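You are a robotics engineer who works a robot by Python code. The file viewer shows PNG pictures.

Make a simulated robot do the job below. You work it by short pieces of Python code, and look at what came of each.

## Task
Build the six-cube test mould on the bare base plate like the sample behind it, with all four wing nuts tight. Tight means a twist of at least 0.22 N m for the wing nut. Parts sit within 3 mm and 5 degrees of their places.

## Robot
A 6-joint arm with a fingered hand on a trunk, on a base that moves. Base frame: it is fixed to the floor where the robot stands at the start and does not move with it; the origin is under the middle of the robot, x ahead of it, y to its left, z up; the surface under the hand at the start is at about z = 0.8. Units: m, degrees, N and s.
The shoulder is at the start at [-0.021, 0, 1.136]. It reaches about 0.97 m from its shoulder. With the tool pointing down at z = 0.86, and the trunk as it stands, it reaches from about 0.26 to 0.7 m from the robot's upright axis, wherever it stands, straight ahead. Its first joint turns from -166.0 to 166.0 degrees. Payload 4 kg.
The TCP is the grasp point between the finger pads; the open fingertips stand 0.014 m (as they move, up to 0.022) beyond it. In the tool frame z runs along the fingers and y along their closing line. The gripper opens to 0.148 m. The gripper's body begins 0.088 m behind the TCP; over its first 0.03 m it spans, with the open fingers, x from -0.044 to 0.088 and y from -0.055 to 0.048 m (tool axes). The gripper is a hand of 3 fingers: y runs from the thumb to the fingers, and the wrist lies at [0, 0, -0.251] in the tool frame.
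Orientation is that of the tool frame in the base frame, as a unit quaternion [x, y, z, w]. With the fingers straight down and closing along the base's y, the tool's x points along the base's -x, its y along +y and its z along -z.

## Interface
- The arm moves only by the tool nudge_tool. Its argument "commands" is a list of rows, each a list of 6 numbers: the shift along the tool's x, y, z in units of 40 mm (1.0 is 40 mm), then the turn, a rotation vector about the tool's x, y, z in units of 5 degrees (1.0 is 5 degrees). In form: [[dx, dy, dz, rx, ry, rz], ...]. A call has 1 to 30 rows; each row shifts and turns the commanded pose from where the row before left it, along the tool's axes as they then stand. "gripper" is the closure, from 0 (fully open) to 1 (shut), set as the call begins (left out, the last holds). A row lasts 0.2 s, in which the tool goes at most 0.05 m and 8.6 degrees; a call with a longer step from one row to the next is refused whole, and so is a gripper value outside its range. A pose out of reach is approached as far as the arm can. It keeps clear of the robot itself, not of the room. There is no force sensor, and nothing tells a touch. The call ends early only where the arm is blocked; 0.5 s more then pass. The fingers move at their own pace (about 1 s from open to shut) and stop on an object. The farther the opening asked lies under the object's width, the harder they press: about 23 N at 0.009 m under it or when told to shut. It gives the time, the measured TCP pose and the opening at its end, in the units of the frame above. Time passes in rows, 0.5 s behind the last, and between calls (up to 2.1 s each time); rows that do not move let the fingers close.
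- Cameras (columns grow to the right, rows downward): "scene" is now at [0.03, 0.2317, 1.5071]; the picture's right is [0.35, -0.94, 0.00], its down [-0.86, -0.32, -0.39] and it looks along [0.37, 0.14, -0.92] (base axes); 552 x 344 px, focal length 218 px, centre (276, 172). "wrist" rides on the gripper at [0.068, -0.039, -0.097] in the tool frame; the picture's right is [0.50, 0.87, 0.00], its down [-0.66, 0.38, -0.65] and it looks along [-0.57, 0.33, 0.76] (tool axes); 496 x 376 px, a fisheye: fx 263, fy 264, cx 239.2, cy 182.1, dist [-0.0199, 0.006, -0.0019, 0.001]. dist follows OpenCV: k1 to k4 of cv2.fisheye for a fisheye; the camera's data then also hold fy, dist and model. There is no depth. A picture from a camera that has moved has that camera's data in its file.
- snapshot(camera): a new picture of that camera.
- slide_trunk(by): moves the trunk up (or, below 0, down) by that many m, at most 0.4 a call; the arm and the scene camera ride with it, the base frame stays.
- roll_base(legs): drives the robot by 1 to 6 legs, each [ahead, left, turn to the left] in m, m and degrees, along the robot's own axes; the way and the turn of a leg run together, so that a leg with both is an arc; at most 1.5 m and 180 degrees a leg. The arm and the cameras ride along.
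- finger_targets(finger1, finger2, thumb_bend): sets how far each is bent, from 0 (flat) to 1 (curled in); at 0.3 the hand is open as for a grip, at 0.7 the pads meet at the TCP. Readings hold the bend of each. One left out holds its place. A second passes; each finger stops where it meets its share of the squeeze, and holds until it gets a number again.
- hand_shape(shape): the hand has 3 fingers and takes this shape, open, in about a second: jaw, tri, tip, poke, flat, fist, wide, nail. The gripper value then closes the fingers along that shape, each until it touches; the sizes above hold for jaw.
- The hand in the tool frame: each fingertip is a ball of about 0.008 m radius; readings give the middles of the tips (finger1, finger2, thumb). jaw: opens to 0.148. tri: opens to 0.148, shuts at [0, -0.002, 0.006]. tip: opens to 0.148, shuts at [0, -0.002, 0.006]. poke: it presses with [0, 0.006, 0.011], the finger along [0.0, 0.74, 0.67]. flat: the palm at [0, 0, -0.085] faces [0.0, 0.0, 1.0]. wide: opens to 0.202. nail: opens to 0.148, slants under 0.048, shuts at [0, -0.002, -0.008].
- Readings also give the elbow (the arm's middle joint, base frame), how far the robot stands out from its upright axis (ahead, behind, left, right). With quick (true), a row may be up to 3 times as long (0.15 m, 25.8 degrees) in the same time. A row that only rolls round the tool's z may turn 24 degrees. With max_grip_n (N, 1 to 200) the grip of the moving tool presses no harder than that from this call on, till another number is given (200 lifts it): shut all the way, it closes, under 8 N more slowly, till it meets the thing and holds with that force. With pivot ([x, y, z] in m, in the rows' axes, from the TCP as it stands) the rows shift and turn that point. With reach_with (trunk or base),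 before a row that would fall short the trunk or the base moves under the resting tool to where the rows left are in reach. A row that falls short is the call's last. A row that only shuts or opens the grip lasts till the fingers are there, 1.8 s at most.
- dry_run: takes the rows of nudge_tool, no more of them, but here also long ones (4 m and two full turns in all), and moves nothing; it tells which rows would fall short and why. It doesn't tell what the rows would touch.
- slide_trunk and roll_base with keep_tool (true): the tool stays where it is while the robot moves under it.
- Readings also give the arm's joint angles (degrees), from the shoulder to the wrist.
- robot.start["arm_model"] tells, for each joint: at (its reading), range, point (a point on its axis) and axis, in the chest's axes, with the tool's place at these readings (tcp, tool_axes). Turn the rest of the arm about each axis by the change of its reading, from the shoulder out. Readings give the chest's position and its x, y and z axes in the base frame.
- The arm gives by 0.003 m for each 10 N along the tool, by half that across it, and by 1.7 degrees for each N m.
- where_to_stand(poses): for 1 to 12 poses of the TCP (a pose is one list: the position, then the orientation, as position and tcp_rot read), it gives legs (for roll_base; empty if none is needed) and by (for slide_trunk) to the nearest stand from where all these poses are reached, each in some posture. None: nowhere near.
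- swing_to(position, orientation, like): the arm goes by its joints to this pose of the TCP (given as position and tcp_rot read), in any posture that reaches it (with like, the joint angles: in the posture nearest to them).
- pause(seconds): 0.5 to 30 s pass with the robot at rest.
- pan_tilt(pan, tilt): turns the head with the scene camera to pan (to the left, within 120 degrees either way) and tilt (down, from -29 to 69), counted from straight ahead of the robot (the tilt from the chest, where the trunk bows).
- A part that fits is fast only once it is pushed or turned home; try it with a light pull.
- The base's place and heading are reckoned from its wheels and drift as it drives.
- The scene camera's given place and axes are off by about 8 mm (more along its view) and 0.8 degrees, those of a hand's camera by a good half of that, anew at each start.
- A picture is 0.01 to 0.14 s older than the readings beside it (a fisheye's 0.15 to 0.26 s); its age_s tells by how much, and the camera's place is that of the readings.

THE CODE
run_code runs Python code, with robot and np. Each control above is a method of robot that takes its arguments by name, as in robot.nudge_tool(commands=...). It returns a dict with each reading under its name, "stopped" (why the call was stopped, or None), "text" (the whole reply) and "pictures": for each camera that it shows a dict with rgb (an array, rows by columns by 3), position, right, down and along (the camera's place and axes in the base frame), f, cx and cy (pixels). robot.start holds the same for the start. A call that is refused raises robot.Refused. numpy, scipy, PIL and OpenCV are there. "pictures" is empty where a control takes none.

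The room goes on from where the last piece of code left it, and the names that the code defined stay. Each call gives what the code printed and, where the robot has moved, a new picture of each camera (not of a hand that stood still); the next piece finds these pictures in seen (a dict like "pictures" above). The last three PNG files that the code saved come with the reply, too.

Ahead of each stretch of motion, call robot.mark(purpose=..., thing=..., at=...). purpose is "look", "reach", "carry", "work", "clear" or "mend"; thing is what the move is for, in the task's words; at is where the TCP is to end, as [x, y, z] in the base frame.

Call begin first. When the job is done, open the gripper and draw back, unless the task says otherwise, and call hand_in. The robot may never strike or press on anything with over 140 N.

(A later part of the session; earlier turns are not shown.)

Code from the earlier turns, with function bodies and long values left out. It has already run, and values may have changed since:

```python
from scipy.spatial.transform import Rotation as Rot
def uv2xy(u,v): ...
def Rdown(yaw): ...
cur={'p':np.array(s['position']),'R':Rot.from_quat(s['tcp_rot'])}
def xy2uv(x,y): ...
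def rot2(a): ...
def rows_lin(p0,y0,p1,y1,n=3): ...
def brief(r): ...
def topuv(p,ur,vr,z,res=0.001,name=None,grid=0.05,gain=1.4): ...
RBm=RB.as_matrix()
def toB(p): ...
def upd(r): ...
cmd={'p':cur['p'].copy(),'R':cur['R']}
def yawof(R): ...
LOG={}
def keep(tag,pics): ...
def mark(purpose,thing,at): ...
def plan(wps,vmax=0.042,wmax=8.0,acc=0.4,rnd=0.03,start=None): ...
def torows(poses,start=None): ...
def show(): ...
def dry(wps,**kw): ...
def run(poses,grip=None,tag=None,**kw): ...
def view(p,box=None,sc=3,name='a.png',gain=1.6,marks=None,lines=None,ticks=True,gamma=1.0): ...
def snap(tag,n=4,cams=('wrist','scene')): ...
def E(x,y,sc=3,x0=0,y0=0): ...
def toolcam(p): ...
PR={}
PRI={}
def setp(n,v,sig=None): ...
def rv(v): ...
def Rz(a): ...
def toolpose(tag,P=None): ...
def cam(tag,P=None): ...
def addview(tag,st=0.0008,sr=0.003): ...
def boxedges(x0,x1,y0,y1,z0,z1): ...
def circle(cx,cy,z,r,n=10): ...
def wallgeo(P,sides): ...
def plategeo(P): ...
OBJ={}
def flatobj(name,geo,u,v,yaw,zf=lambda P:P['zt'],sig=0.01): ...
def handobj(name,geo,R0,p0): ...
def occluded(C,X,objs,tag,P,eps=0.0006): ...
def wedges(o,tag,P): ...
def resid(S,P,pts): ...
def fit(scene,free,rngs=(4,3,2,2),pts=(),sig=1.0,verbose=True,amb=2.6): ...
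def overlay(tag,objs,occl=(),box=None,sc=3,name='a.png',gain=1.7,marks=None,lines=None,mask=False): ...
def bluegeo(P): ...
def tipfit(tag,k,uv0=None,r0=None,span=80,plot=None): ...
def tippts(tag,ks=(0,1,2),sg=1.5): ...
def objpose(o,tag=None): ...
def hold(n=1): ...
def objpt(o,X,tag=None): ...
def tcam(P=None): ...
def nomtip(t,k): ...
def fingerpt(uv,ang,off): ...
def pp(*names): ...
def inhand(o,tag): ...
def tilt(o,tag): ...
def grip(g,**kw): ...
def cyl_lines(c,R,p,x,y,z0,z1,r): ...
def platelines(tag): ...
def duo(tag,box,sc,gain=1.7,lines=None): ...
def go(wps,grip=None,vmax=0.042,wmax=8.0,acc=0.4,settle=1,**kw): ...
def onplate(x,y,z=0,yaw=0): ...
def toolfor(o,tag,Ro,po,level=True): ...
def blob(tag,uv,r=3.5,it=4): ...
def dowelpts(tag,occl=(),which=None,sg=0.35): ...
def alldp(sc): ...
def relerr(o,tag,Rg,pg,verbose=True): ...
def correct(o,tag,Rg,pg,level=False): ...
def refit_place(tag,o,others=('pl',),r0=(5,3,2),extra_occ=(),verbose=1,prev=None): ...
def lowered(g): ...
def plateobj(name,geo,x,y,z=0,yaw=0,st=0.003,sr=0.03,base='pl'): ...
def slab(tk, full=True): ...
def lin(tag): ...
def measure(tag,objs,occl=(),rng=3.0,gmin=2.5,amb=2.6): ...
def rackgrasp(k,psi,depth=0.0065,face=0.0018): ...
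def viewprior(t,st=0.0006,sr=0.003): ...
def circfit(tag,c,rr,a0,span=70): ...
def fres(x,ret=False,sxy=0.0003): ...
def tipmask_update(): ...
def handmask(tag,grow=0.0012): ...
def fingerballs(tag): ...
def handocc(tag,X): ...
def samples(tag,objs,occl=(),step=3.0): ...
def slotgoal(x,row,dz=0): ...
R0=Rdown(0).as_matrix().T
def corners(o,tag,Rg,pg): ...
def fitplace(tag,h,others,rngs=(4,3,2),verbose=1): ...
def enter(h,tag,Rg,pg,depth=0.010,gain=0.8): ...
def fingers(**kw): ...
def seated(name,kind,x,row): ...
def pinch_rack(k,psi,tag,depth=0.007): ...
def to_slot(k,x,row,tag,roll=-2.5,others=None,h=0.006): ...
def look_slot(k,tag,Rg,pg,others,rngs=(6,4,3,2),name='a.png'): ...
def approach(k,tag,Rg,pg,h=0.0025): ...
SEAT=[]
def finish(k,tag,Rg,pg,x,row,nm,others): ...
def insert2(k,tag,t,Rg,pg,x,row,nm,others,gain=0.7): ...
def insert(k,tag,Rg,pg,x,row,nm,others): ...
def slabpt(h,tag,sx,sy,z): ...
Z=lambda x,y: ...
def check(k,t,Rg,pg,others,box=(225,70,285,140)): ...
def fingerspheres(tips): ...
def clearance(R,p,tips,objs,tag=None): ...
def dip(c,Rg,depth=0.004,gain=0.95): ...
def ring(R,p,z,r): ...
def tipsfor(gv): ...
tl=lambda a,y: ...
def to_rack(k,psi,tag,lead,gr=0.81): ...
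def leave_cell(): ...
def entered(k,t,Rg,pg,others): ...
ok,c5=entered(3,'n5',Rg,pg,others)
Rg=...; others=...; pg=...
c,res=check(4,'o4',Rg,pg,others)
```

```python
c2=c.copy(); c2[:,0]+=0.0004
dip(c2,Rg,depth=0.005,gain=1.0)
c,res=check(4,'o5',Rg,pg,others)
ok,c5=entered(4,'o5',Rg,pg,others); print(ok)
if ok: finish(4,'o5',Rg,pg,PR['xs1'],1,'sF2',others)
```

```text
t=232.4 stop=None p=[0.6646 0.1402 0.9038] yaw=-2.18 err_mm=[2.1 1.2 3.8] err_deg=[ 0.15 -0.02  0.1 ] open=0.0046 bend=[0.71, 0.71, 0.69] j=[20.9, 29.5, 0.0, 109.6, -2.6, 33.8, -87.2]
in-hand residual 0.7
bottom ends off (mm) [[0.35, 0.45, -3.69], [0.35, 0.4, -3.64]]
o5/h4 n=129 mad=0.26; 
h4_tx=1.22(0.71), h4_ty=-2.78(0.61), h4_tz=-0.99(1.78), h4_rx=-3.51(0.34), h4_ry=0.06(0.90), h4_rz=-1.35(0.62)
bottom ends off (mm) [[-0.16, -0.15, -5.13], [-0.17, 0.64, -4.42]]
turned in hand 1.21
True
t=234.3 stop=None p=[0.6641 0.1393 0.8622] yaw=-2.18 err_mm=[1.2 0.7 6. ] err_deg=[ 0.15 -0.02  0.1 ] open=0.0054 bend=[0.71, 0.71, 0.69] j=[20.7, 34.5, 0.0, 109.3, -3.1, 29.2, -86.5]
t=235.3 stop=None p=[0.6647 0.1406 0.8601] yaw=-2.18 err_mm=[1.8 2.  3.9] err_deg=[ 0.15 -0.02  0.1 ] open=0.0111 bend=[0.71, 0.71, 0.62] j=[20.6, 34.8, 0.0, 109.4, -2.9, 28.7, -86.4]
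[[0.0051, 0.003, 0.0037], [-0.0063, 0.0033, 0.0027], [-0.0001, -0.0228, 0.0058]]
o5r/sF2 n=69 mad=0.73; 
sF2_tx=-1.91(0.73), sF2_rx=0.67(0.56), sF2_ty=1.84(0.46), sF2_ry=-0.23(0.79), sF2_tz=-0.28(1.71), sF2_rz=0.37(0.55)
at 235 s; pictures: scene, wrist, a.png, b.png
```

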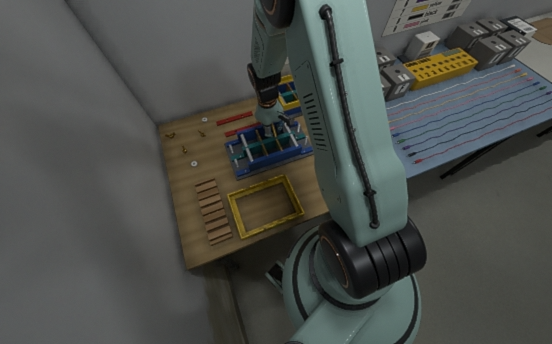

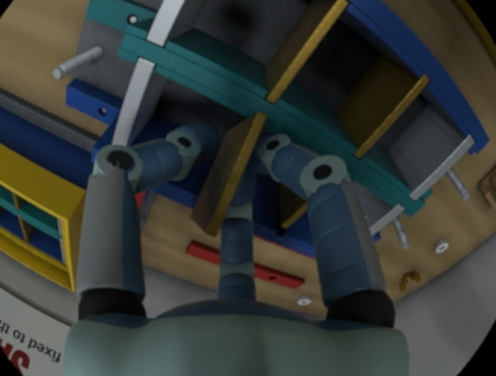

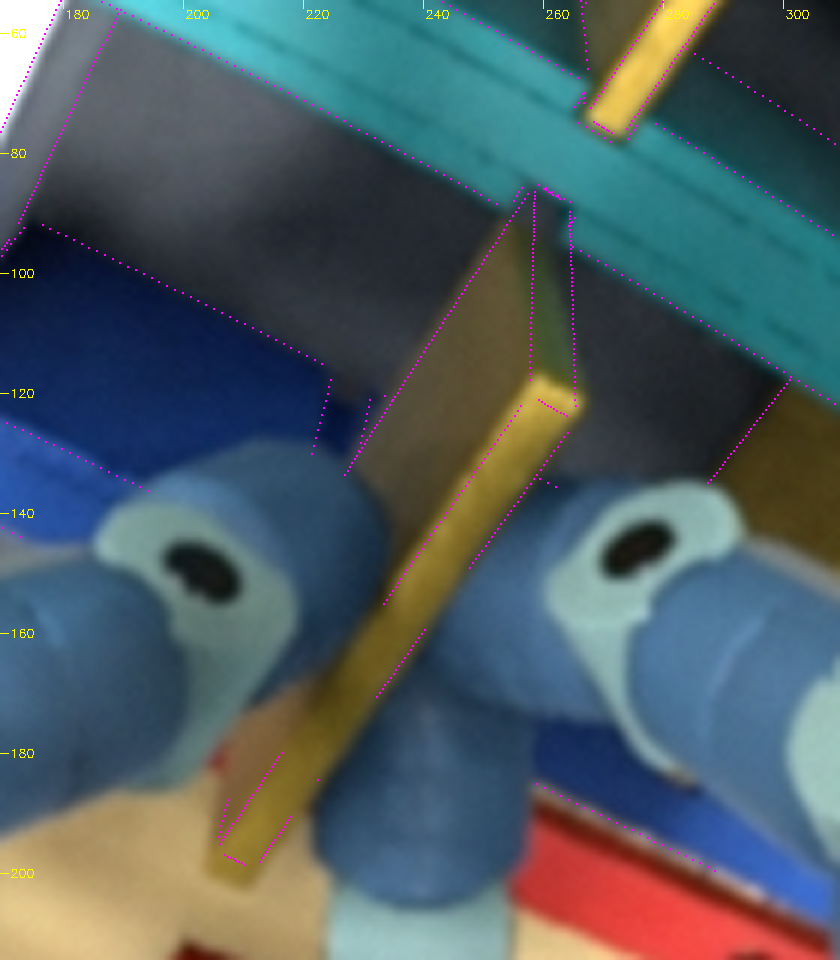

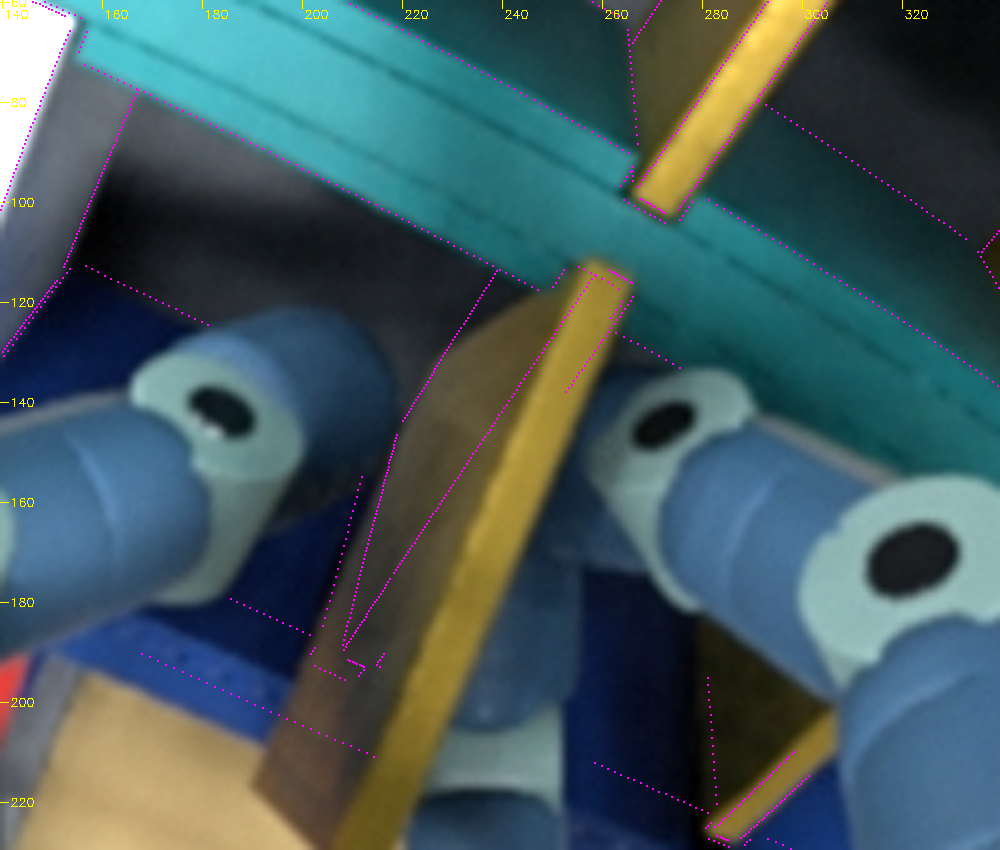

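```python
snap('o6',n=8); addview('o6',0.002,0.004)
SEAT.remove('sF2')
others=['wN','wM','wF']+SEAT
fit({'o6':(others,[])},['o6_'],rngs=(4,3,2),verbose=1)
view(cam('o6'),box=(170,90,300,250),sc=6.5,gain=3.2,name='a.png')
view(LOG['o6']['scene'],box=(235,95,315,175),sc=11,gain=2.2,name='b.png')
print(cur['r']['fingertips'],toolpose('o6')[1],cmd['p'])
```

```text
o6/wN n=186 mad=0.12; o6/wM n=367 mad=0.29; o6/wF n=148 mad=1.16; o6/sN0 n=131 mad=0.37; o6/sN1 n=176 mad=0.42; o6/sN2 n=203 mad=0.36; o6/sN3 n=83 mad=0.53; o6/sF1 n=32 mad=0.35; o6/sF0 n=47 mad=0.26; o6/sF3 n=168 mad=0.16; 
[[0.0051, 0.003, 0.0037], [-0.0063, 0.0033, 0.0027], [-0.0001, -0.0228, 0.0058]] [0.6657 0.1411 0.8596] [0.6629 0.1386 0.8562]
at 235 s; pictures: a.png, b.png
```

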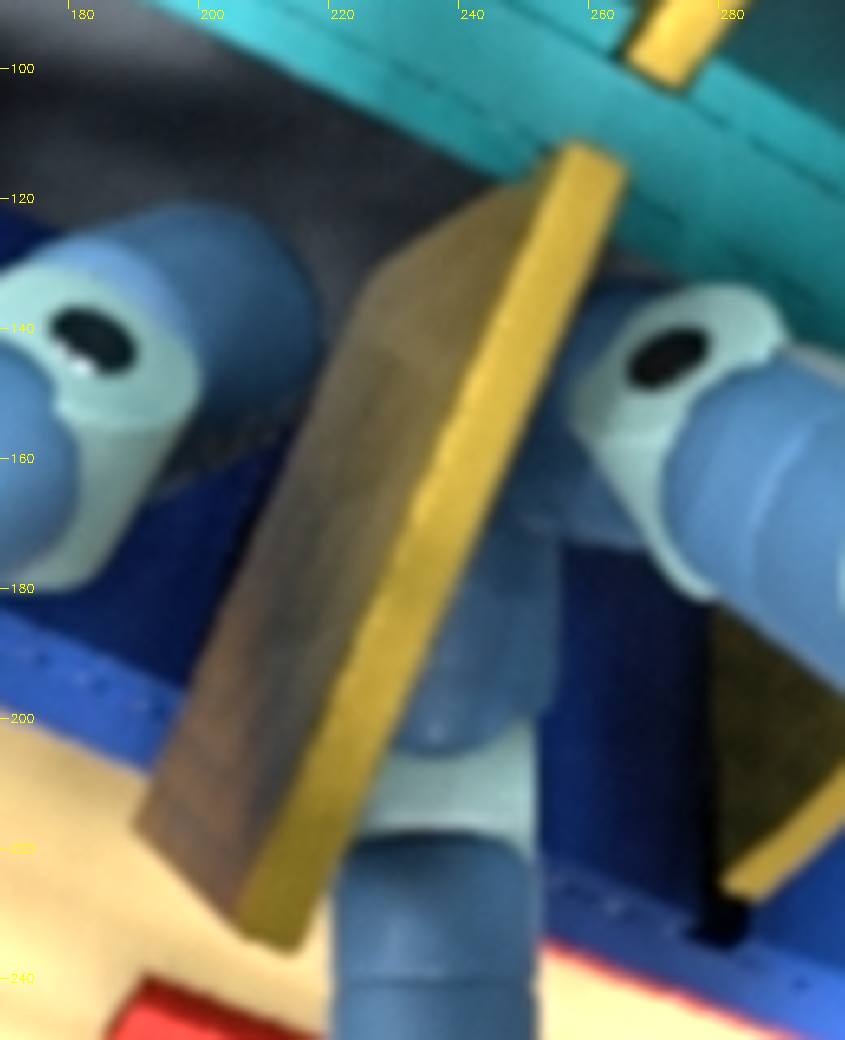

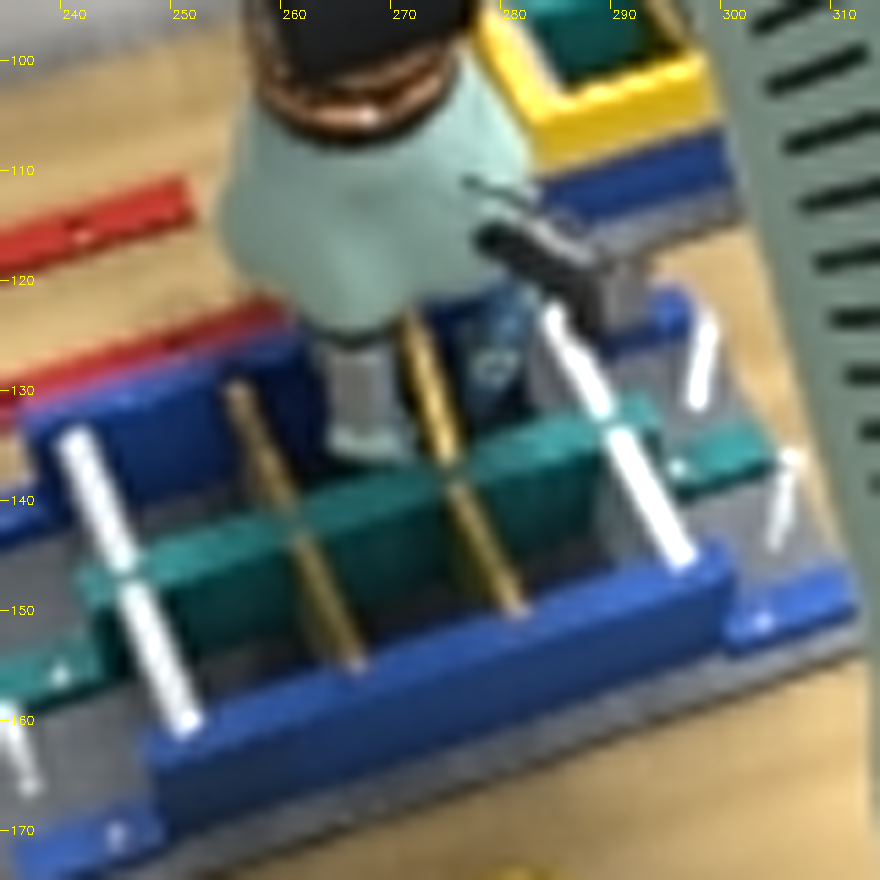

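```python
Rg,pg,span=slotgoal(PR['xs1'],1)
def freeobj(name,geo,Rb,pb,st=0.02,sr=0.8):
    for k in 'xyz': setp(name+'_t'+k,0,st); setp(name+'_r'+k,0,sr)
    OBJ[name]=(geo,lambda P,tag:(Rb@rv([P[name+'_r'+k] for k in 'xyz']),pb+Rb@np.array([P[name+'_t'+k] for k in 'xyz'])))
freeobj('ask','org',Rg,pg); PR['ask_ry']=np.radians(-35); PR['ask_tz']=0.015
w,t2,h=PR['pw']/2,PR['to']/2,PR['ph']
obs=[((-w,-t2,0),(567,140)),((-w,t2,0),(628,165)),((w,-t2,0),(234,922)),((w,t2,0),(298,953)),((w,-t2,-h),(132,822)),((-w,-t2,-h),(372,272))]
pts=[('o6',objpt('ask',X),np.array(E(*uv,6.5,170,90)),0.6) for X,uv in obs]
for i in range(3): fit({},['ask_'],rngs=(0,),pts=pts,verbose=(i==2))
fit({'o6':(['ask'],others)},['ask_'],rngs=(3,2,1.5),pts=pts,verbose=True)
def askcorners(o='ask',tag=None):
    Ro,po=objpose(o,tag)
    for nm,X in [('near top',(-w,0,0)),('far top',(w,0,0)),('far bottom',(w,0,-h)),('near bottom',(-w,0,-h))]: print(nm,(Rg.T@(po+Ro@np.array(X)-pg)*1000).round(1))
askcorners()
keepF={n:PR[n] for n in PR if n.startswith('wF_')}; keepFi={n:PRI[n] for n in keepF}
for n in keepF: PRI[n]=(PR[n],0.002 if '_t' in n else 0.04)
fit({'o6':(others,['ask'])},['o6_','wF_'],rngs=(4,3,2),verbose=True)
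overlay('o6',['ask']+others,name='a.png',box=(40,40,400,280),sc=3.2,gain=2.6)
R,p=toolpose('o6'); print([(Rg.T@(p+R@np.array(x)-pg)*1000).round(1) for x in cur['r']['fingertips']])
```

```text
pts [ 0.6 -0.3 -0.7  0.4  0.3  0.5 -0.3 -0.7 -0.   0.4  0.1 -0.3]
ask_tx=-11.86(0.33), ask_rx=-1.00(0.34), ask_ty=-0.10(0.18), ask_ry=-45.09(0.35), ask_tz=23.29(0.39), ask_rz=0.54(0.28)
o6/ask n=245 mad=0.12; pts [ 0.9 -0.1 -0.5  0.6  0.4  0.8 -0.2 -0.3 -0.1  0.7  0.1 -0.1]
ask_tx=-11.91(0.26), ask_rx=-1.03(0.15), ask_ty=-0.03(0.11), ask_ry=-45.19(0.30), ask_tz=23.46(0.32), ask_rz=0.46(0.15)
near top [-31.7  -0.4   3.5]
far top [ 7.9  0.4 43.4]
far bottom [43.2 -0.3  8.4]
near bottom [  3.5  -1.1 -31.5]
o6/wN n=187 mad=0.13; o6/wM n=365 mad=0.26; o6/wF n=142 mad=0.61; o6/sN0 n=132 mad=0.43; o6/sN1 n=177 mad=0.34; o6/sN2 n=202 mad=0.39; o6/sN3 n=82 mad=0.40; o6/sF1 n=33 mad=0.12; o6/sF0 n=47 mad=0.28; o6/sF3 n=168 mad=0.15; 
wF_tx=0.38(0.27), wF_rx=-4.28(0.87), wF_ty=-0.72(0.64), wF_ry=-1.11(0.31), wF_tz=-0.36(0.71), wF_rz=0.49(0.28), o6_tx=-0.52(0.04), o6_ty=-0.40(0.04), o6_tz=1.98(0.09), o6_rx=-0.08(0.05), o6_ry=-0.08(0.08), o6_rz=0.02(0.03)
[array([-4. ,  8.2, -4.1]), array([ 7.4,  8.5, -2.9]), array([  1. , -17.8,  -4.3])]
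at 235 s; pictures: a.png
```

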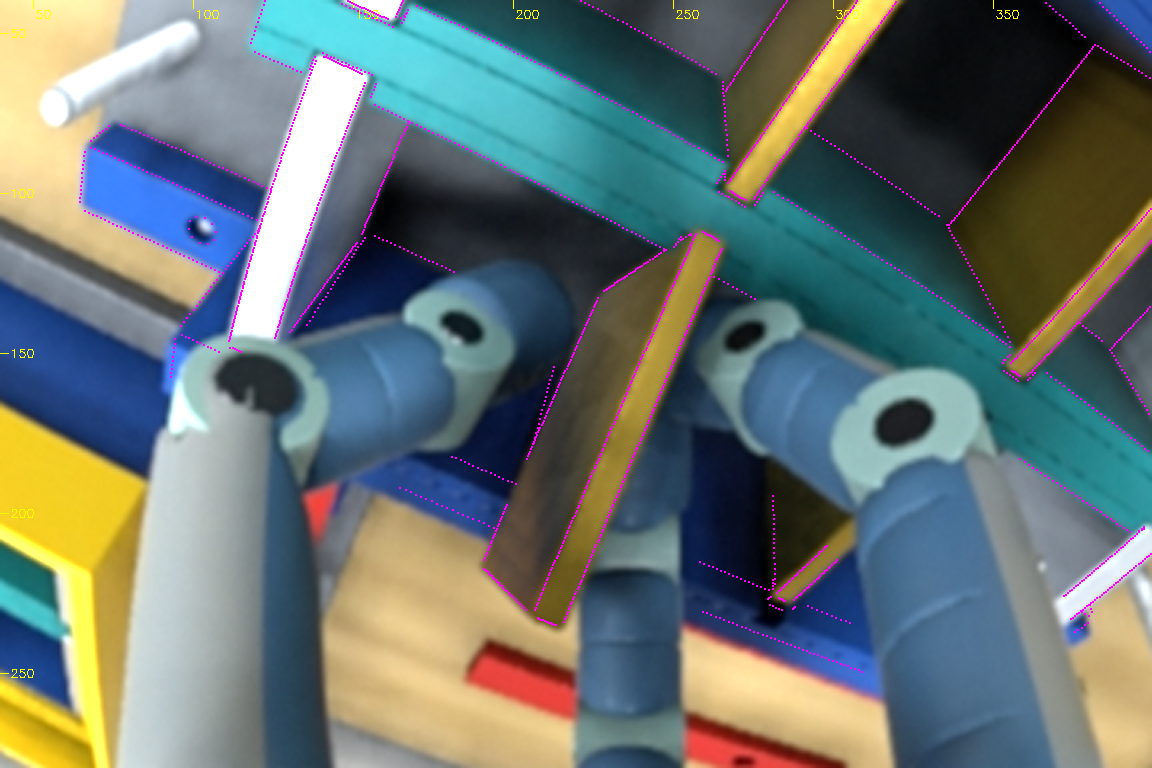

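```python
for n in keepF: PRI[n]=(PR[n],0.002 if '_t' in n else 0.06)
PR['wF_rx']=np.radians(-7.5); PR['wF_ty']=0.0005; PR['wF_tz']=0.001; PR['wF_ry']=0
fit({'o6':(others,['ask'])},['wF_'],rngs=(4,3,2),verbose=True)
overlay('o6',['ask']+others,name='a.png',box=(40,40,400,280),sc=3.2,gain=2.6)
Ro,po=objpose('ask'); Rin=rv([np.radians(-3.5),0,0])@R0
Rup=Rg@rv([0,PR['ask_ry'],0])
RtC=Rup@Rin.T; ptC=po-RtC@np.array([0,-0.0042,-0.0018])
R,p=toolpose('o6'); print('now',(Rg.T@(p-pg)*1000).round(1),'goal',(Rg.T@(ptC-pg)*1000).round(1),np.degrees((Rot.from_matrix(RtC)*Rot.from_matrix(R).inv()).as_rotvec()))
offC=np.array([0.0015,0.0003,0.002]); RC=Rot.from_matrix(RtC); ey=Rg[:,1]
mid=lambda a:Rot.from_rotvec((RC*cmd['R'].inv()).as_rotvec()*a)*cmd['R']
p0=cmd['p'].copy()
wpsC=[(p0+ey*0.0065+[0,0,0.005],cmd['R']),(p0+ey*0.0065+[-0.002,0,0.016],mid(0.15)),(ptC-offC+ey*0.005+[0.003,0,0.002],mid(0.7)),(ptC-offC+ey*0.005,RC)]
tp=cur['r']['fingertips']
for p_,R_ in plan(wpsC,vmax=0.008,wmax=6,acc=0.35):
    cl=clearance(R_.as_matrix(),p_+offC,tp,['wM','wF','ask','sF3','sF1']); print((Rg.T@(p_+offC-pg)*1000).round(1),{k:float(v) for k,v in cl.items() if v<6})
print(dry(wpsC))
```

```text
o6/wN n=187 mad=0.13; o6/wM n=366 mad=0.26; o6/wF n=204 mad=0.22; o6/sN0 n=131 mad=0.43; o6/sN1 n=177 mad=0.34; o6/sN2 n=202 mad=0.39; o6/sN3 n=82 mad=0.40; o6/sF1 n=47 mad=0.14; o6/sF0 n=47 mad=0.28; o6/sF3 n=168 mad=0.15; 
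wF_tx=-0.01(0.18), wF_rx=-6.78(0.42), wF_ty=-0.03(0.33), wF_ry=0.07(0.16), wF_tz=2.75(0.35), wF_rz=-0.14(0.15)
now [ 1.   5.4 -0.1] goal [-10.5   4.   22. ] [ -1.062  -44.445    0.5866]
[-0.2  5.2 -0.1] {('wM', 0): -0.4, ('wF', 1): 1.1, ('ask', 0): -2.1, ('ask', 1): -1.9}
[-0.2  9.4  3.2] {('wM', 0): 2.3, ('wF', 1): 3.0, ('ask', 0): 2.1, ('ask', 1): 2.3, ('ask', 2): 2.6}
[-1.5  9.5 10.7] {('ask', 0): 2.0, ('ask', 1): 2.3, ('ask', 2): 2.7}
[-2.8  9.4 15.5] {('ask', 0): 1.9, ('ask', 1): 2.1, ('ask', 2): 2.8}
[-4.1  9.4 17.8] {('ask', 0): 1.8, ('ask', 1): 2.0, ('ask', 2): 3.0}
[-5.3  9.3 20. ] {('ask', 0): 1.6, ('ask', 1): 1.9, ('ask', 2): 3.1}
[-6.5  9.2 22.3] {('ask', 0): 1.5, ('ask', 1): 1.7, ('ask', 2): 3.2}
[-7.8  9.1 23.8] {('ask', 0): 1.4, ('ask', 1): 1.6, ('ask', 2): 3.3}
[-9.1  9.1 22.9] {('ask', 0): 1.4, ('ask', 1): 1.6, ('ask', 2): 3.3}
[-10.    9.1  22.3] {('wM', 0): 4.9, ('ask', 0): 1.4, ('ask', 1): 1.6, ('ask', 2): 3.3}
[-10.5   9.   22. ] {('wM', 0): 3.9, ('ask', 0): 1.4, ('ask', 1): 1.6, ('ask', 2): 3.3}
would fall short: row 4, 5, 6, 7 (row 4: the arm can't take that pose from this posture; short by 0.001 m and 3.0 degrees; another posture of the arm reaches the last pose; with reach_with the robot looks for a place from which the rows are in reach)
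fingertips at the last pose, as now bent (base frame): [[0.61, 0.278, 0.876], [0.617, 0.279, 0.884], [0.618, 0.253, 0.879]]
at 235 s; pictures: scene, wrist, a.png
```

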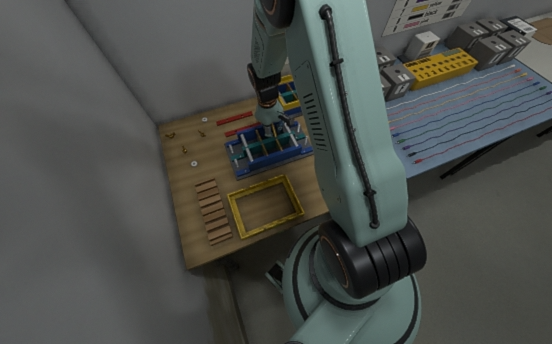

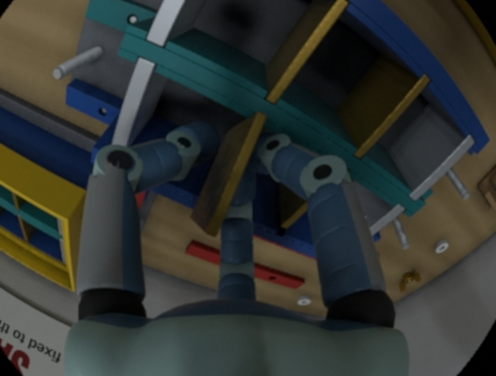

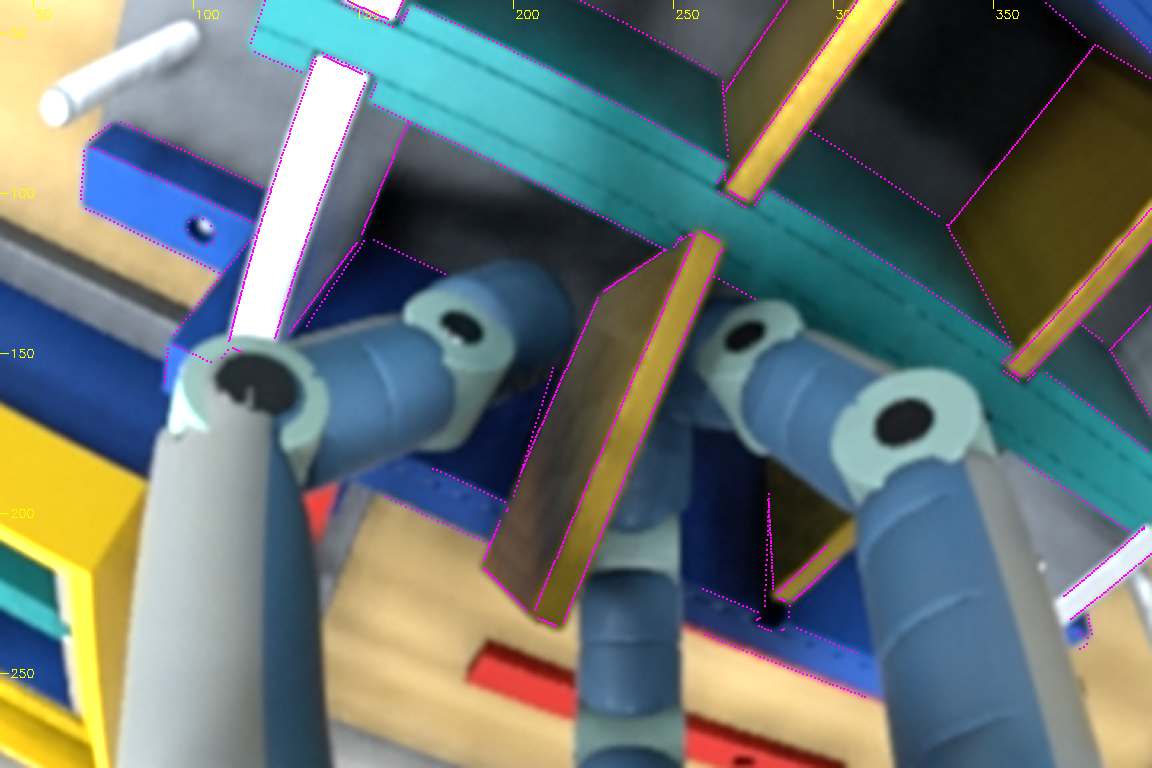

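```python
print(robot.start['arm_model']); print(cur['r']['chest position'],cur['r']['chest axes'],cur['r']['joint angles'],cur['r']['trunk travel left (down, up)'])
def variant(tiltdeg,roll):
    Rin=rv([np.radians(roll),0,0])@R0; Rt_=Rg@rv([0,np.radians(-tiltdeg),0])@Rin.T
    RC=Rot.from_matrix(Rt_); Rv=Rot.from_matrix(Rg@Rin.T)
    mid=lambda a:Rot.from_rotvec((RC*Rv.inv()).as_rotvec()*a)*Rv
    return [(p0+ey*0.0065+[0,0,0.005],cmd['R']),(p0+ey*0.0065+[-0.002,0,0.016],mid(0.1)),(ptC-offC+ey*0.005+[0.003,0,0.002],mid(0.7)),(ptC-offC+ey*0.005,RC)]
for tl_,ro in [(45,0),(45,-0.5),(45,0.5),(45,-1),(45,1),(15,-3.5),(20,-3.5),(12,-3.5)]:
    print(tl_,ro,dry(variant(tl_,ro),vmax=0.008,wmax=3).split('\n')[0][:230])
```

```text
{'at': [22.91, 1.42, 0.0, 100.49, 2.85, 71.7, -113.65], 'range': [[-164.0, 164.0], [-84.0, 118.0], [0.0, 0.0], [2.0, 147.0], [-164.0, 164.0], [-115.0, 115.0], [-172.0, 172.0]], 'point': [[0.03, 0.0, -0.1675], [0.03, 0.0, 0.0], [0.0326, -0.0011, 0.1123], [0.0736, -0.0184, 0.3733], [0.1805, -0.0636, 0.3877], [0.3923, -0.1531, 0.3392], [0.4008, -0.1531, 0.2697]], 'axis': [[0.0, 0.0, -1.0], [0.3892, 0.9211, 0.0], [0.0, 0.0, 0.0], [0.3892, 0.9211, 0.0], [0.9013, -0.3808, -0.2064], [0.3982, 0.916, 0.0487], [0.1211, 0.0001, -0.9926]], 'slides': [False, False, False, False, False, False, False], 'tcp': [0.4226, -0.1531, 0.0904], 'tool_axes': [[-0.9926, -0.0001, -0.1211], [-0.0001, 1.0, 0.0001], [0.1211, 0.0001, -0.9926]]}
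[0.1212, 0.187, 1.1395] [[0.8496, 0.5134, -0.1208], [-0.5173, 0.8558, -0.0008], [0.103, 0.0631, 0.9927]] [20.6, 34.8, 0.0, 109.4, -2.9, 28.7, -86.4] [-0.285, 0.032]
45 0 would fall short: row 13, 14, 15, 16 (row 13: joint 6 at its end (1 is at the shoulder); short by 0.001 m and 3.0 degrees; another posture of the arm reaches the last pose; with reach_with the robot looks for a place from which th
45 -0.5 would fall short: row 14, 15, 16 (row 14: joint 6 at its end (1 is at the shoulder); short by 0.001 m and 3.0 degrees; another posture of the arm reaches the last pose; with reach_with the robot looks for a place from which the ro
45 0.5 every row is in reach
45 -1 would fall short: row 15, 16 (row 15: joint 6 at its end (1 is at the shoulder); short by 0.002 m and 3.0 degrees; another posture of the arm reaches the last pose; with reach_with the robot looks for a place from which the rows a
45 1 every row is in reach
15 -3.5 every row is in reach
20 -3.5 every row is in reach
12 -3.5 every row is in reach
at 235 s; pictures: scene, wrist
```

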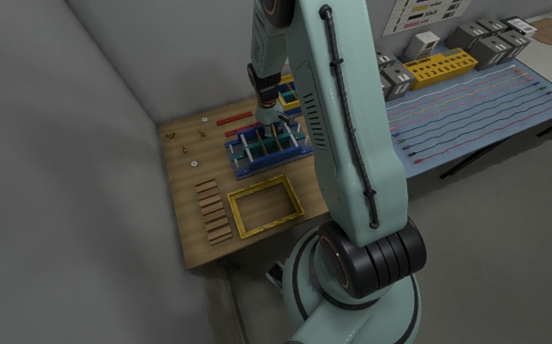

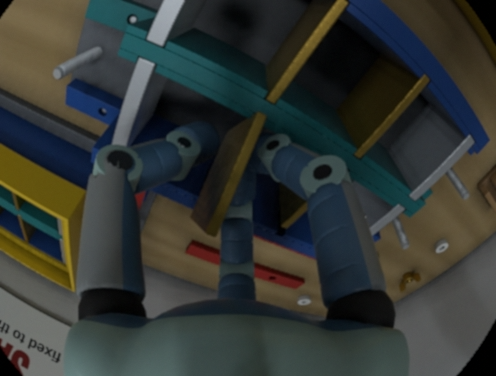

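```python
AM=robot.start['arm_model']; JI=[0,1,3,4,5,6]
def fk(q,r=None):
    r=r or cur['r']; R=np.eye(3); t=np.zeros(3); pts=[]
    for i in range(7):
        pts.append(R@np.array(AM['point'][i])+t)
        if i==2: continue
        Ri=rv(np.array(AM['axis'][i])/np.linalg.norm(AM['axis'][i])*np.radians(q[i]-AM['at'][i])); c=np.array(AM['point'][i])
        t=t+R@(c-Ri@c); R=R@Ri
    Rc=np.array(r['chest axes']).T; u_,_,v_=np.linalg.svd(Rc); Rc=u_@v_; pc=np.array(r['chest position'])
    T=np.array(AM['tool_axes']).T; u_,_,v_=np.linalg.svd(T); T=u_@v_
    f=lambda x:RBm.T@(Rc@x+pc)
    return RBm.T@Rc@R@T, f(R@np.array(AM['tcp'])+t), [f(x) for x in pts]
def ik(p,R,q0,r=None,it=30):
    q=np.array(q0,float); Rm=R.as_matrix() if hasattr(R,'as_matrix') else R
    def err(q):
        Rf,pf,_=fk(q,r); return np.r_[(p-pf)*5,Rot.from_matrix(Rm@Rf.T).as_rotvec()]
    for i in range(it):
        e=err(q)
        if np.linalg.norm(e)<1e-5: break
        J=np.stack([(e-err(q+np.eye(7)[j]*0.01))/0.01 for j in JI],1)
        dq=np.linalg.solve(J.T@J+1e-9*np.eye(6),J.T@e); dq*=min(1,15/np.abs(dq).max()); q[JI]+=dq
    return q,np.linalg.norm(err(q))
def jpath(poses,q=None,r=None):
    q=q if q is not None else cur['r']['joint angles']; out=[]
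    for p_,R_ in poses: q,e=ik(p_,R_,q,r); out.append(np.r_[q,e])
    return np.array(out)
Rf,pf,_=fk(cur['r']['joint angles']); print(pf,cur['p'],np.degrees((Rot.from_matrix(Rf)*cur['R'].inv()).as_rotvec()))
np.set_printoptions(suppress=True,linewidth=150)
for tl_,ro in [(45,0),(45,0.3),(45,1),(20,-3.5),(15,0)]:
    J=jpath(plan(variant(tl_,ro),vmax=0.008,wmax=4)); print(tl_,ro); print(J[:,[4,5,6]].round(0).T)
```

```text
[0.6653 0.1408 0.8594] [0.6647 0.1406 0.8601] [-0.0011 -0.0076  0.005 ]
45 0
[[  -3.   -3.    4.    8.   11.   19.   50.  142.  163.  170.  173.  174.  175.  176.  176.]
 [  28.   28.   25.   20.   15.    9.    4.    5.   11.   17.   24.   31.   38.   44.   47.]
 [ -86.  -86.  -94.  -98. -102. -109. -140. -232. -254. -260. -263. -264. -266. -266. -266.]]
45 0.3
[[  -3.   -3.    4.    9.   12.   21.   51.  137.  161.  168.  171.  173.  175.  175.  176.]
 [  28.   28.   25.   21.   15.    9.    4.    5.   11.   17.   24.   31.   38.   44.   47.]
 [ -86.  -86.  -94.  -99. -103. -111. -142. -227. -252. -259. -262. -264. -265. -266. -266.]]
45 1
[[  -3.   -3.    5.   11.   15.   24.   53.  126.  156.  165.  169.  171.  173.  174.  174.]
 [  28.   28.   25.   22.   16.   10.    5.    5.   11.   17.   23.   31.   38.   44.   47.]
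 [ -86.  -86.  -95. -101. -106. -115. -144. -217. -246. -256. -260. -262. -264. -265. -265.]]
20 -3.5
[[  -3.   -3.   -3.   -3.   -4.   -6.  -11.  -42. -123.]
 [  28.   29.   28.   24.   19.   13.    7.    2.    2.]
 [ -86.  -85.  -87.  -87.  -85.  -83.  -77.  -46.   35.]]
15 0
[[  -3.   -3.    3.    6.    8.   11.   17.   22.]
 [  28.   29.   29.   26.   20.   15.   10.    8.]
 [ -86.  -86.  -93.  -97.  -98. -101. -107. -113.]]
at 235 s; pictures: none, as the robot has not moved
```

```python
Rin=rv([np.radians(-3.5),0,0])@R0
RtE=Rg@rv([0,np.radians(-12),0])@Rin.T; RE=Rot.from_matrix(RtE)
Ro,po=objpose('ask'); Pm=po+Ro@np.array([0,0,-0.009]); ptE=Pm-RtE@np.array([0,-0.0042,0.005])
print((Rg.T@(ptE-pg)*1000).round(1))
p0=cmd['p'].copy(); offE=np.array([0.0012,0.0,0.001])
wpsE=[(p0+ey*0.0062+[0,0,0.005],cmd['R']),(ptE-offE+ey*0.0045,RE)]
for p_,R_ in plan(wpsE,vmax=0.007,wmax=4,acc=0.4):
    cl=clearance(R_.as_matrix(),p_+offE,tp,['wM','wF','ask','sF3','sF1']); print((Rg.T@(p_+offE-pg)*1000).round(1),{k:float(v) for k,v in cl.items() if v<6})
print(jpath(plan(wpsE)).round(0)[-1])
mark('mend','orange divider',ptE)
go(wpsE,vmax=0.007,wmax=4,acc=0.4,settle=2); print(cur['r']['fingertips'])
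snap('o7',n=6); addview('o7',0.002,0.004)
ref=['wN','wM']+SEAT
fit({'o7':(ref,['ask','wF'])},['o7_'],rngs=(5,4,3,2),verbose=1)
fit({'o7':(['ask','wF'],ref)},['ask_','wF_'],rngs=(4,3,2),verbose=True); askcorners()
overlay('o7',['ask']+others,name='a.png',box=(40,20,400,280),sc=3.2,gain=2.6)
print(inhand('ask','o7')[1]*1000)
```

```text
[-6.5  4.3 21.8]
[-0.5  4.7 -1.1] {('wM', 0): -1.5, ('wF', 1): 0.8, ('ask', 0): -2.5, ('ask', 1): -2.3}
[-0.5  8.8  2.1] {('wM', 0): 1.3, ('wF', 1): 2.6, ('ask', 0): 1.5, ('ask', 1): 1.7, ('ask', 2): 3.3}
[-2.3  8.9  8.2] {('wM', 0): 4.3, ('ask', 0): 1.5, ('ask', 1): 1.7, ('ask', 2): 3.2}
[-4.2  8.9 14.4] {('ask', 0): 1.3, ('ask', 1): 1.6, ('ask', 2): 3.4}
[-5.7  8.9 19.3] {('ask', 0): 1.2, ('ask', 1): 1.5, ('ask', 2): 3.5}
[-6.5  8.8 21.8] {('ask', 0): 1.2, ('ask', 1): 1.5, ('ask', 2): 3.5}
[ 20.  28.   0. 121.  -6.  13. -83.   0.]
t=237.0 stop=None p=[0.66   0.1456 0.8826] yaw=-2.44 err_mm=[3.  0.7 1.9] err_deg=[ 0.22 -0.18 -0.07] open=0.0071 bend=[0.72, 0.72, 0.62] j=[20.2, 27.6, 0.0, 120.8, -5.4, 13.0, -83.3]
[[0.0052, -0.0015, 0.0041], [-0.0057, -0.001, 0.0016], [-0.0001, -0.0228, 0.0058]]
o7/wN n=147 mad=0.20; o7/wM n=368 mad=0.23; o7/sN0 n=137 mad=0.40; o7/sN1 n=166 mad=0.40; o7/sN2 n=186 mad=0.24; o7/sN3 n=61 mad=0.60; o7/sF1 n=18 mad=0.40; o7/sF0 n=34 mad=0.33; o7/sF3 n=148 mad=0.12; 
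o7/ask n=112 mad=0.81; o7/wF n=188 mad=0.26; 
wF_tx=0.77(0.22), wF_rx=-0.25(0.53), wF_ty=0.06(0.40), wF_ry=0.34(0.19), wF_tz=0.50(0.50), wF_rz=0.19(0.18), ask_tx=-13.66(0.50), ask_rx=-1.44(0.48), ask_ty=-1.41(0.17), ask_ry=-42.11(1.57), ask_tz=26.38(0.61), ask_rz=1.22(0.36)
near top [-34.5  -2.2   7.5]
far top [ 7.2 -0.6 45.2]
far bottom [40.6 -1.4  8.4]
near bottom [ -1.2  -3.  -29.3]
[  7.7    -10.8074  -4.2923]
at 237 s; pictures: scene, wrist, a.png
```

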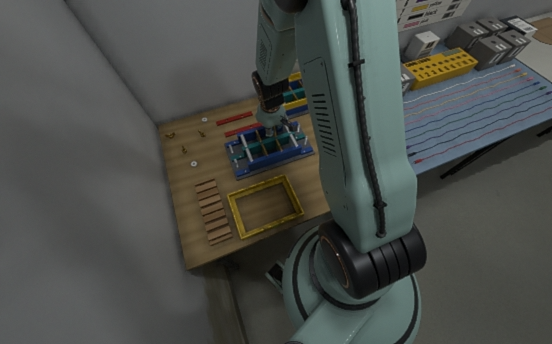

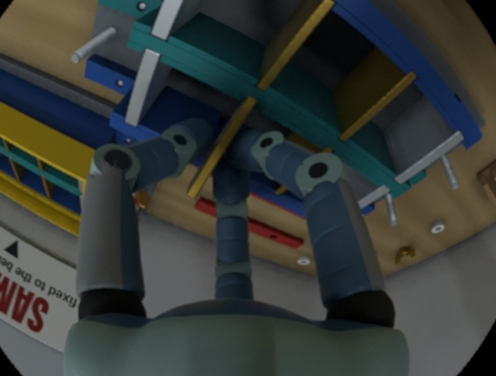

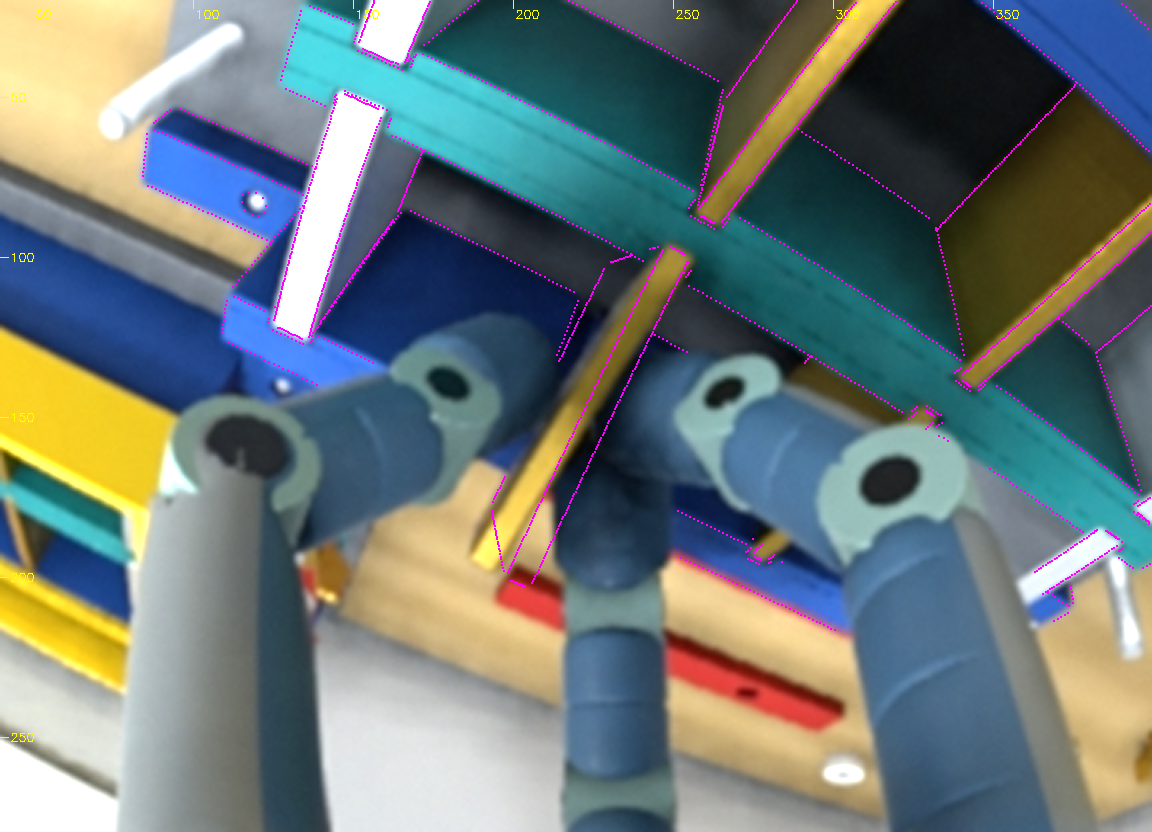

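```python
view(cam('o7'),box=(165,80,285,215),sc=7.5,gain=3.4,name='a.png')
view(LOG['o7']['scene'],box=(235,95,315,175),sc=11,gain=2.2,name='b.png')
```

```text
at 237 s; pictures: a.png, b.png
```

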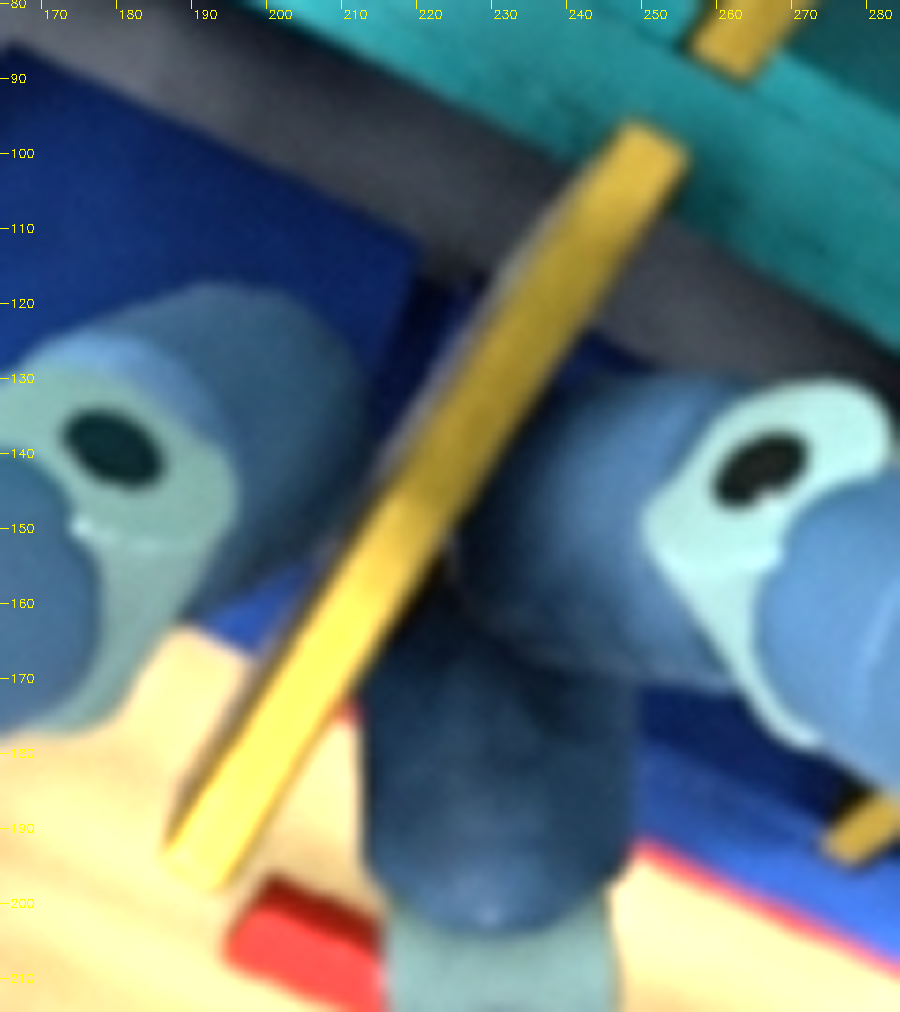

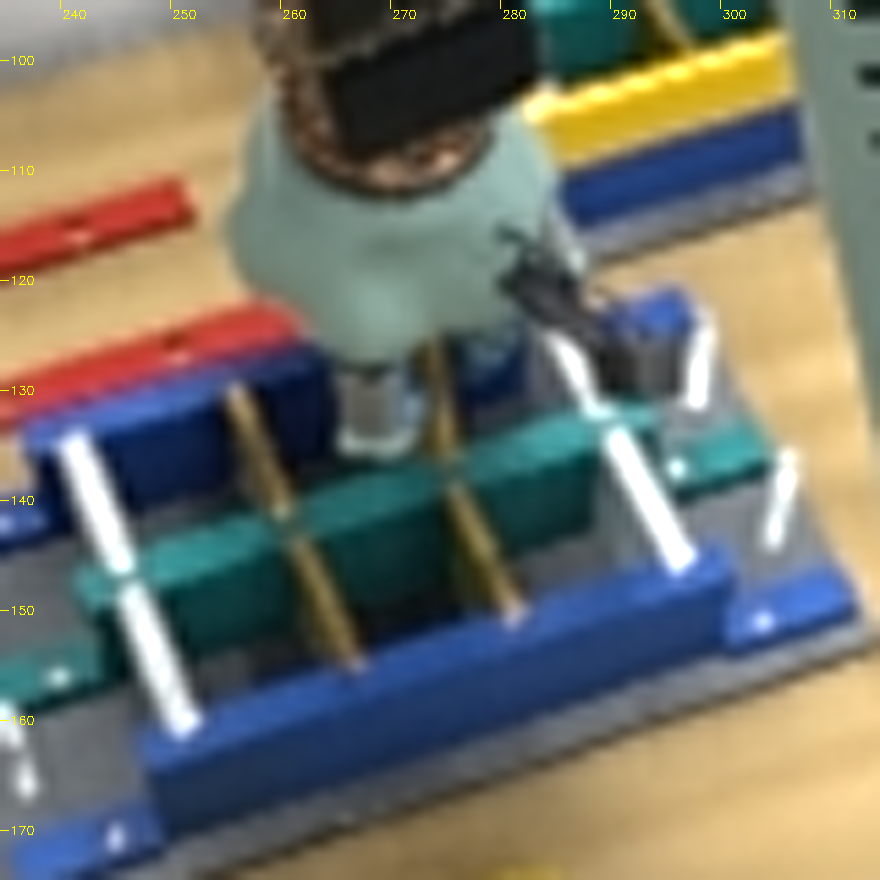

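```python
obs=[((-w,-t2,0),(628,117),0.6),((-w,t2,0),(692,152),0.6),((w,-t2,0),(163,858),0.6),((w,t2,0),(222,895),0.6),((w,-t2,-h),(195,765),4),((-w,-t2,-h),(525,228),3)]
pts=[('o7',objpt('ask',X),np.array(E(*uv,7.5,165,80)),s) for X,uv,s in obs]
for i in range(3): fit({},['ask_'],rngs=(0,),pts=pts,verbose=(i==2))
askcorners()
overlay('o7',['ask'],others,box=(165,80,285,215),sc=7.5,gain=3.4,name='a.png')
R,p=toolpose('o7'); print([(Rg.T@(p+R@np.array(x)-pg)*1000).round(1) for x in cur['r']['fingertips']])
Ro,po=objpose('ask'); print('tips in plate frame',[(Ro.T@(p+R@np.array(x)-po)*1000).round(1) for x in cur['r']['fingertips']])
```

```text
pts [ 0.7 -0.1 -0.7  0.   0.2  0.2 -0.2 -0.2 -0.3  0.   0.7 -0. ]
ask_tx=-15.03(0.56), ask_rx=7.68(1.75), ask_ty=-4.31(0.18), ask_ry=-45.96(1.94), ask_tz=26.80(0.48), ask_rz=-3.06(0.84)
near top [-34.6  -1.5   6.7]
far top [ 4.5 -7.1 46.9]
far bottom [40.3 -2.1 12.7]
near bottom [  1.2   3.4 -27.4]
[array([-9.3,  7.4, 18.2]), array([ 0.8,  8. , 22.9]), array([ -4.1, -14. ,  18.9])]
tips in plate frame [array([ -3.3,  10.4, -11.2]), array([  7. ,  11.6, -15.3]), array([  2.9, -10.7, -12.4])]
at 237 s; pictures: a.png
```

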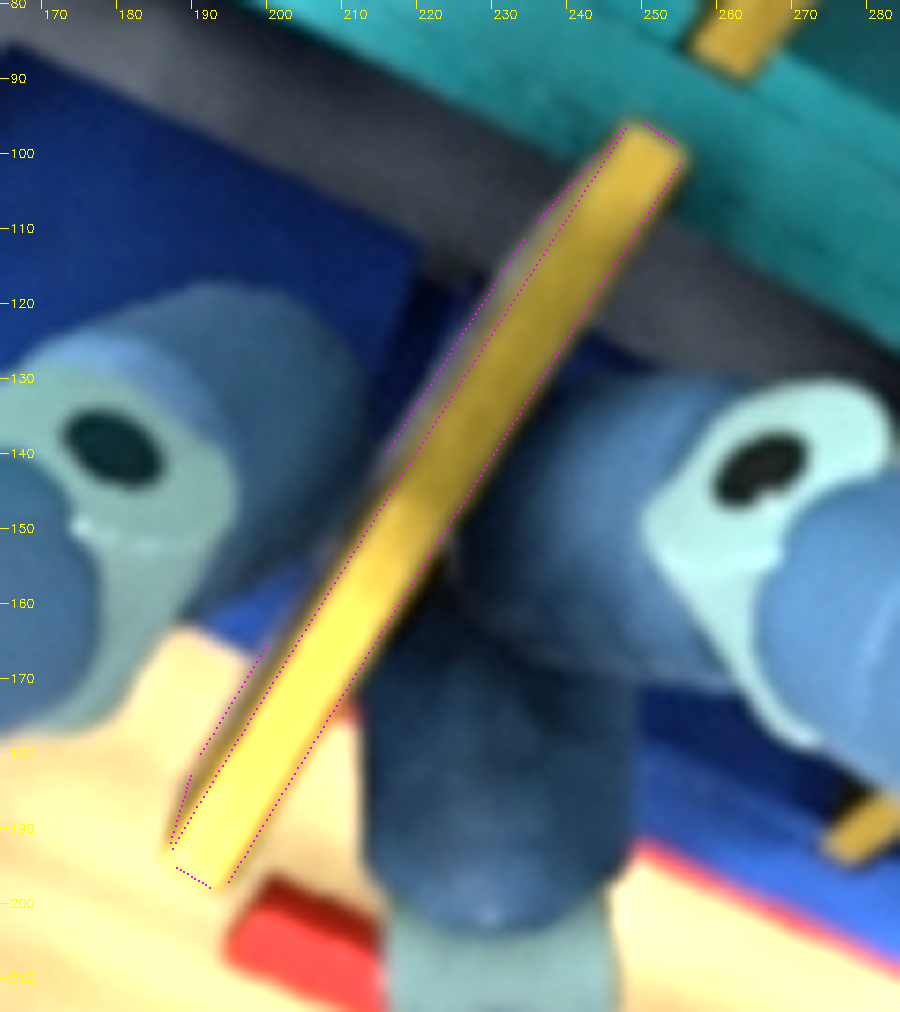

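```python
R,p=toolpose('o7'); print((Rg.T@(p-pg)*1000).round(1))
q=cmd['p']+Rg@np.array([-0.0025,-0.0048,0.0027])
q1=cmd['p']+Rg@np.array([-0.0025,-0.001,0.0027])
run([(q1,RE),(0.5*(q1+q),RE)]+[(q,RE)]*6,grip=1.0,max_grip_n=10); print(cur['r']['fingertips'])
snap('o8',n=6); addview('o8',0.002,0.004)
fit({'o8':(['wF']+ref,['ask'])},['o8_'],rngs=(5,4,3,2),verbose=1)
view(cam('o8'),box=(165,80,285,215),sc=7.5,gain=3.4,name='a.png')
```

```text
[-5.1  9.1 23.2]
t=238.7 stop=None p=[0.6564 0.1404 0.8857] yaw=-2.44 err_mm=[2.  0.3 2.3] err_deg=[ 0.22 -0.18 -0.07] open=0.0045 bend=[0.71, 0.7, 0.66] j=[21.0, 27.1, 0.0, 121.3, -3.9, 13.1, -85.5]
[[0.0045, 0.0038, 0.0068], [-0.0062, 0.0034, 0.0062], [0.0002, -0.0138, 0.0049]]
o8/wF n=195 mad=0.27; o8/wN n=150 mad=0.21; o8/wM n=367 mad=0.25; o8/sN0 n=129 mad=0.41; o8/sN1 n=160 mad=0.31; o8/sN2 n=198 mad=0.23; o8/sN3 n=92 mad=0.50; o8/sF1 n=17 mad=0.13; o8/sF0 n=35 mad=0.33; o8/sF3 n=142 mad=0.12;
at 239 s; pictures: scene, wrist, a.png
```

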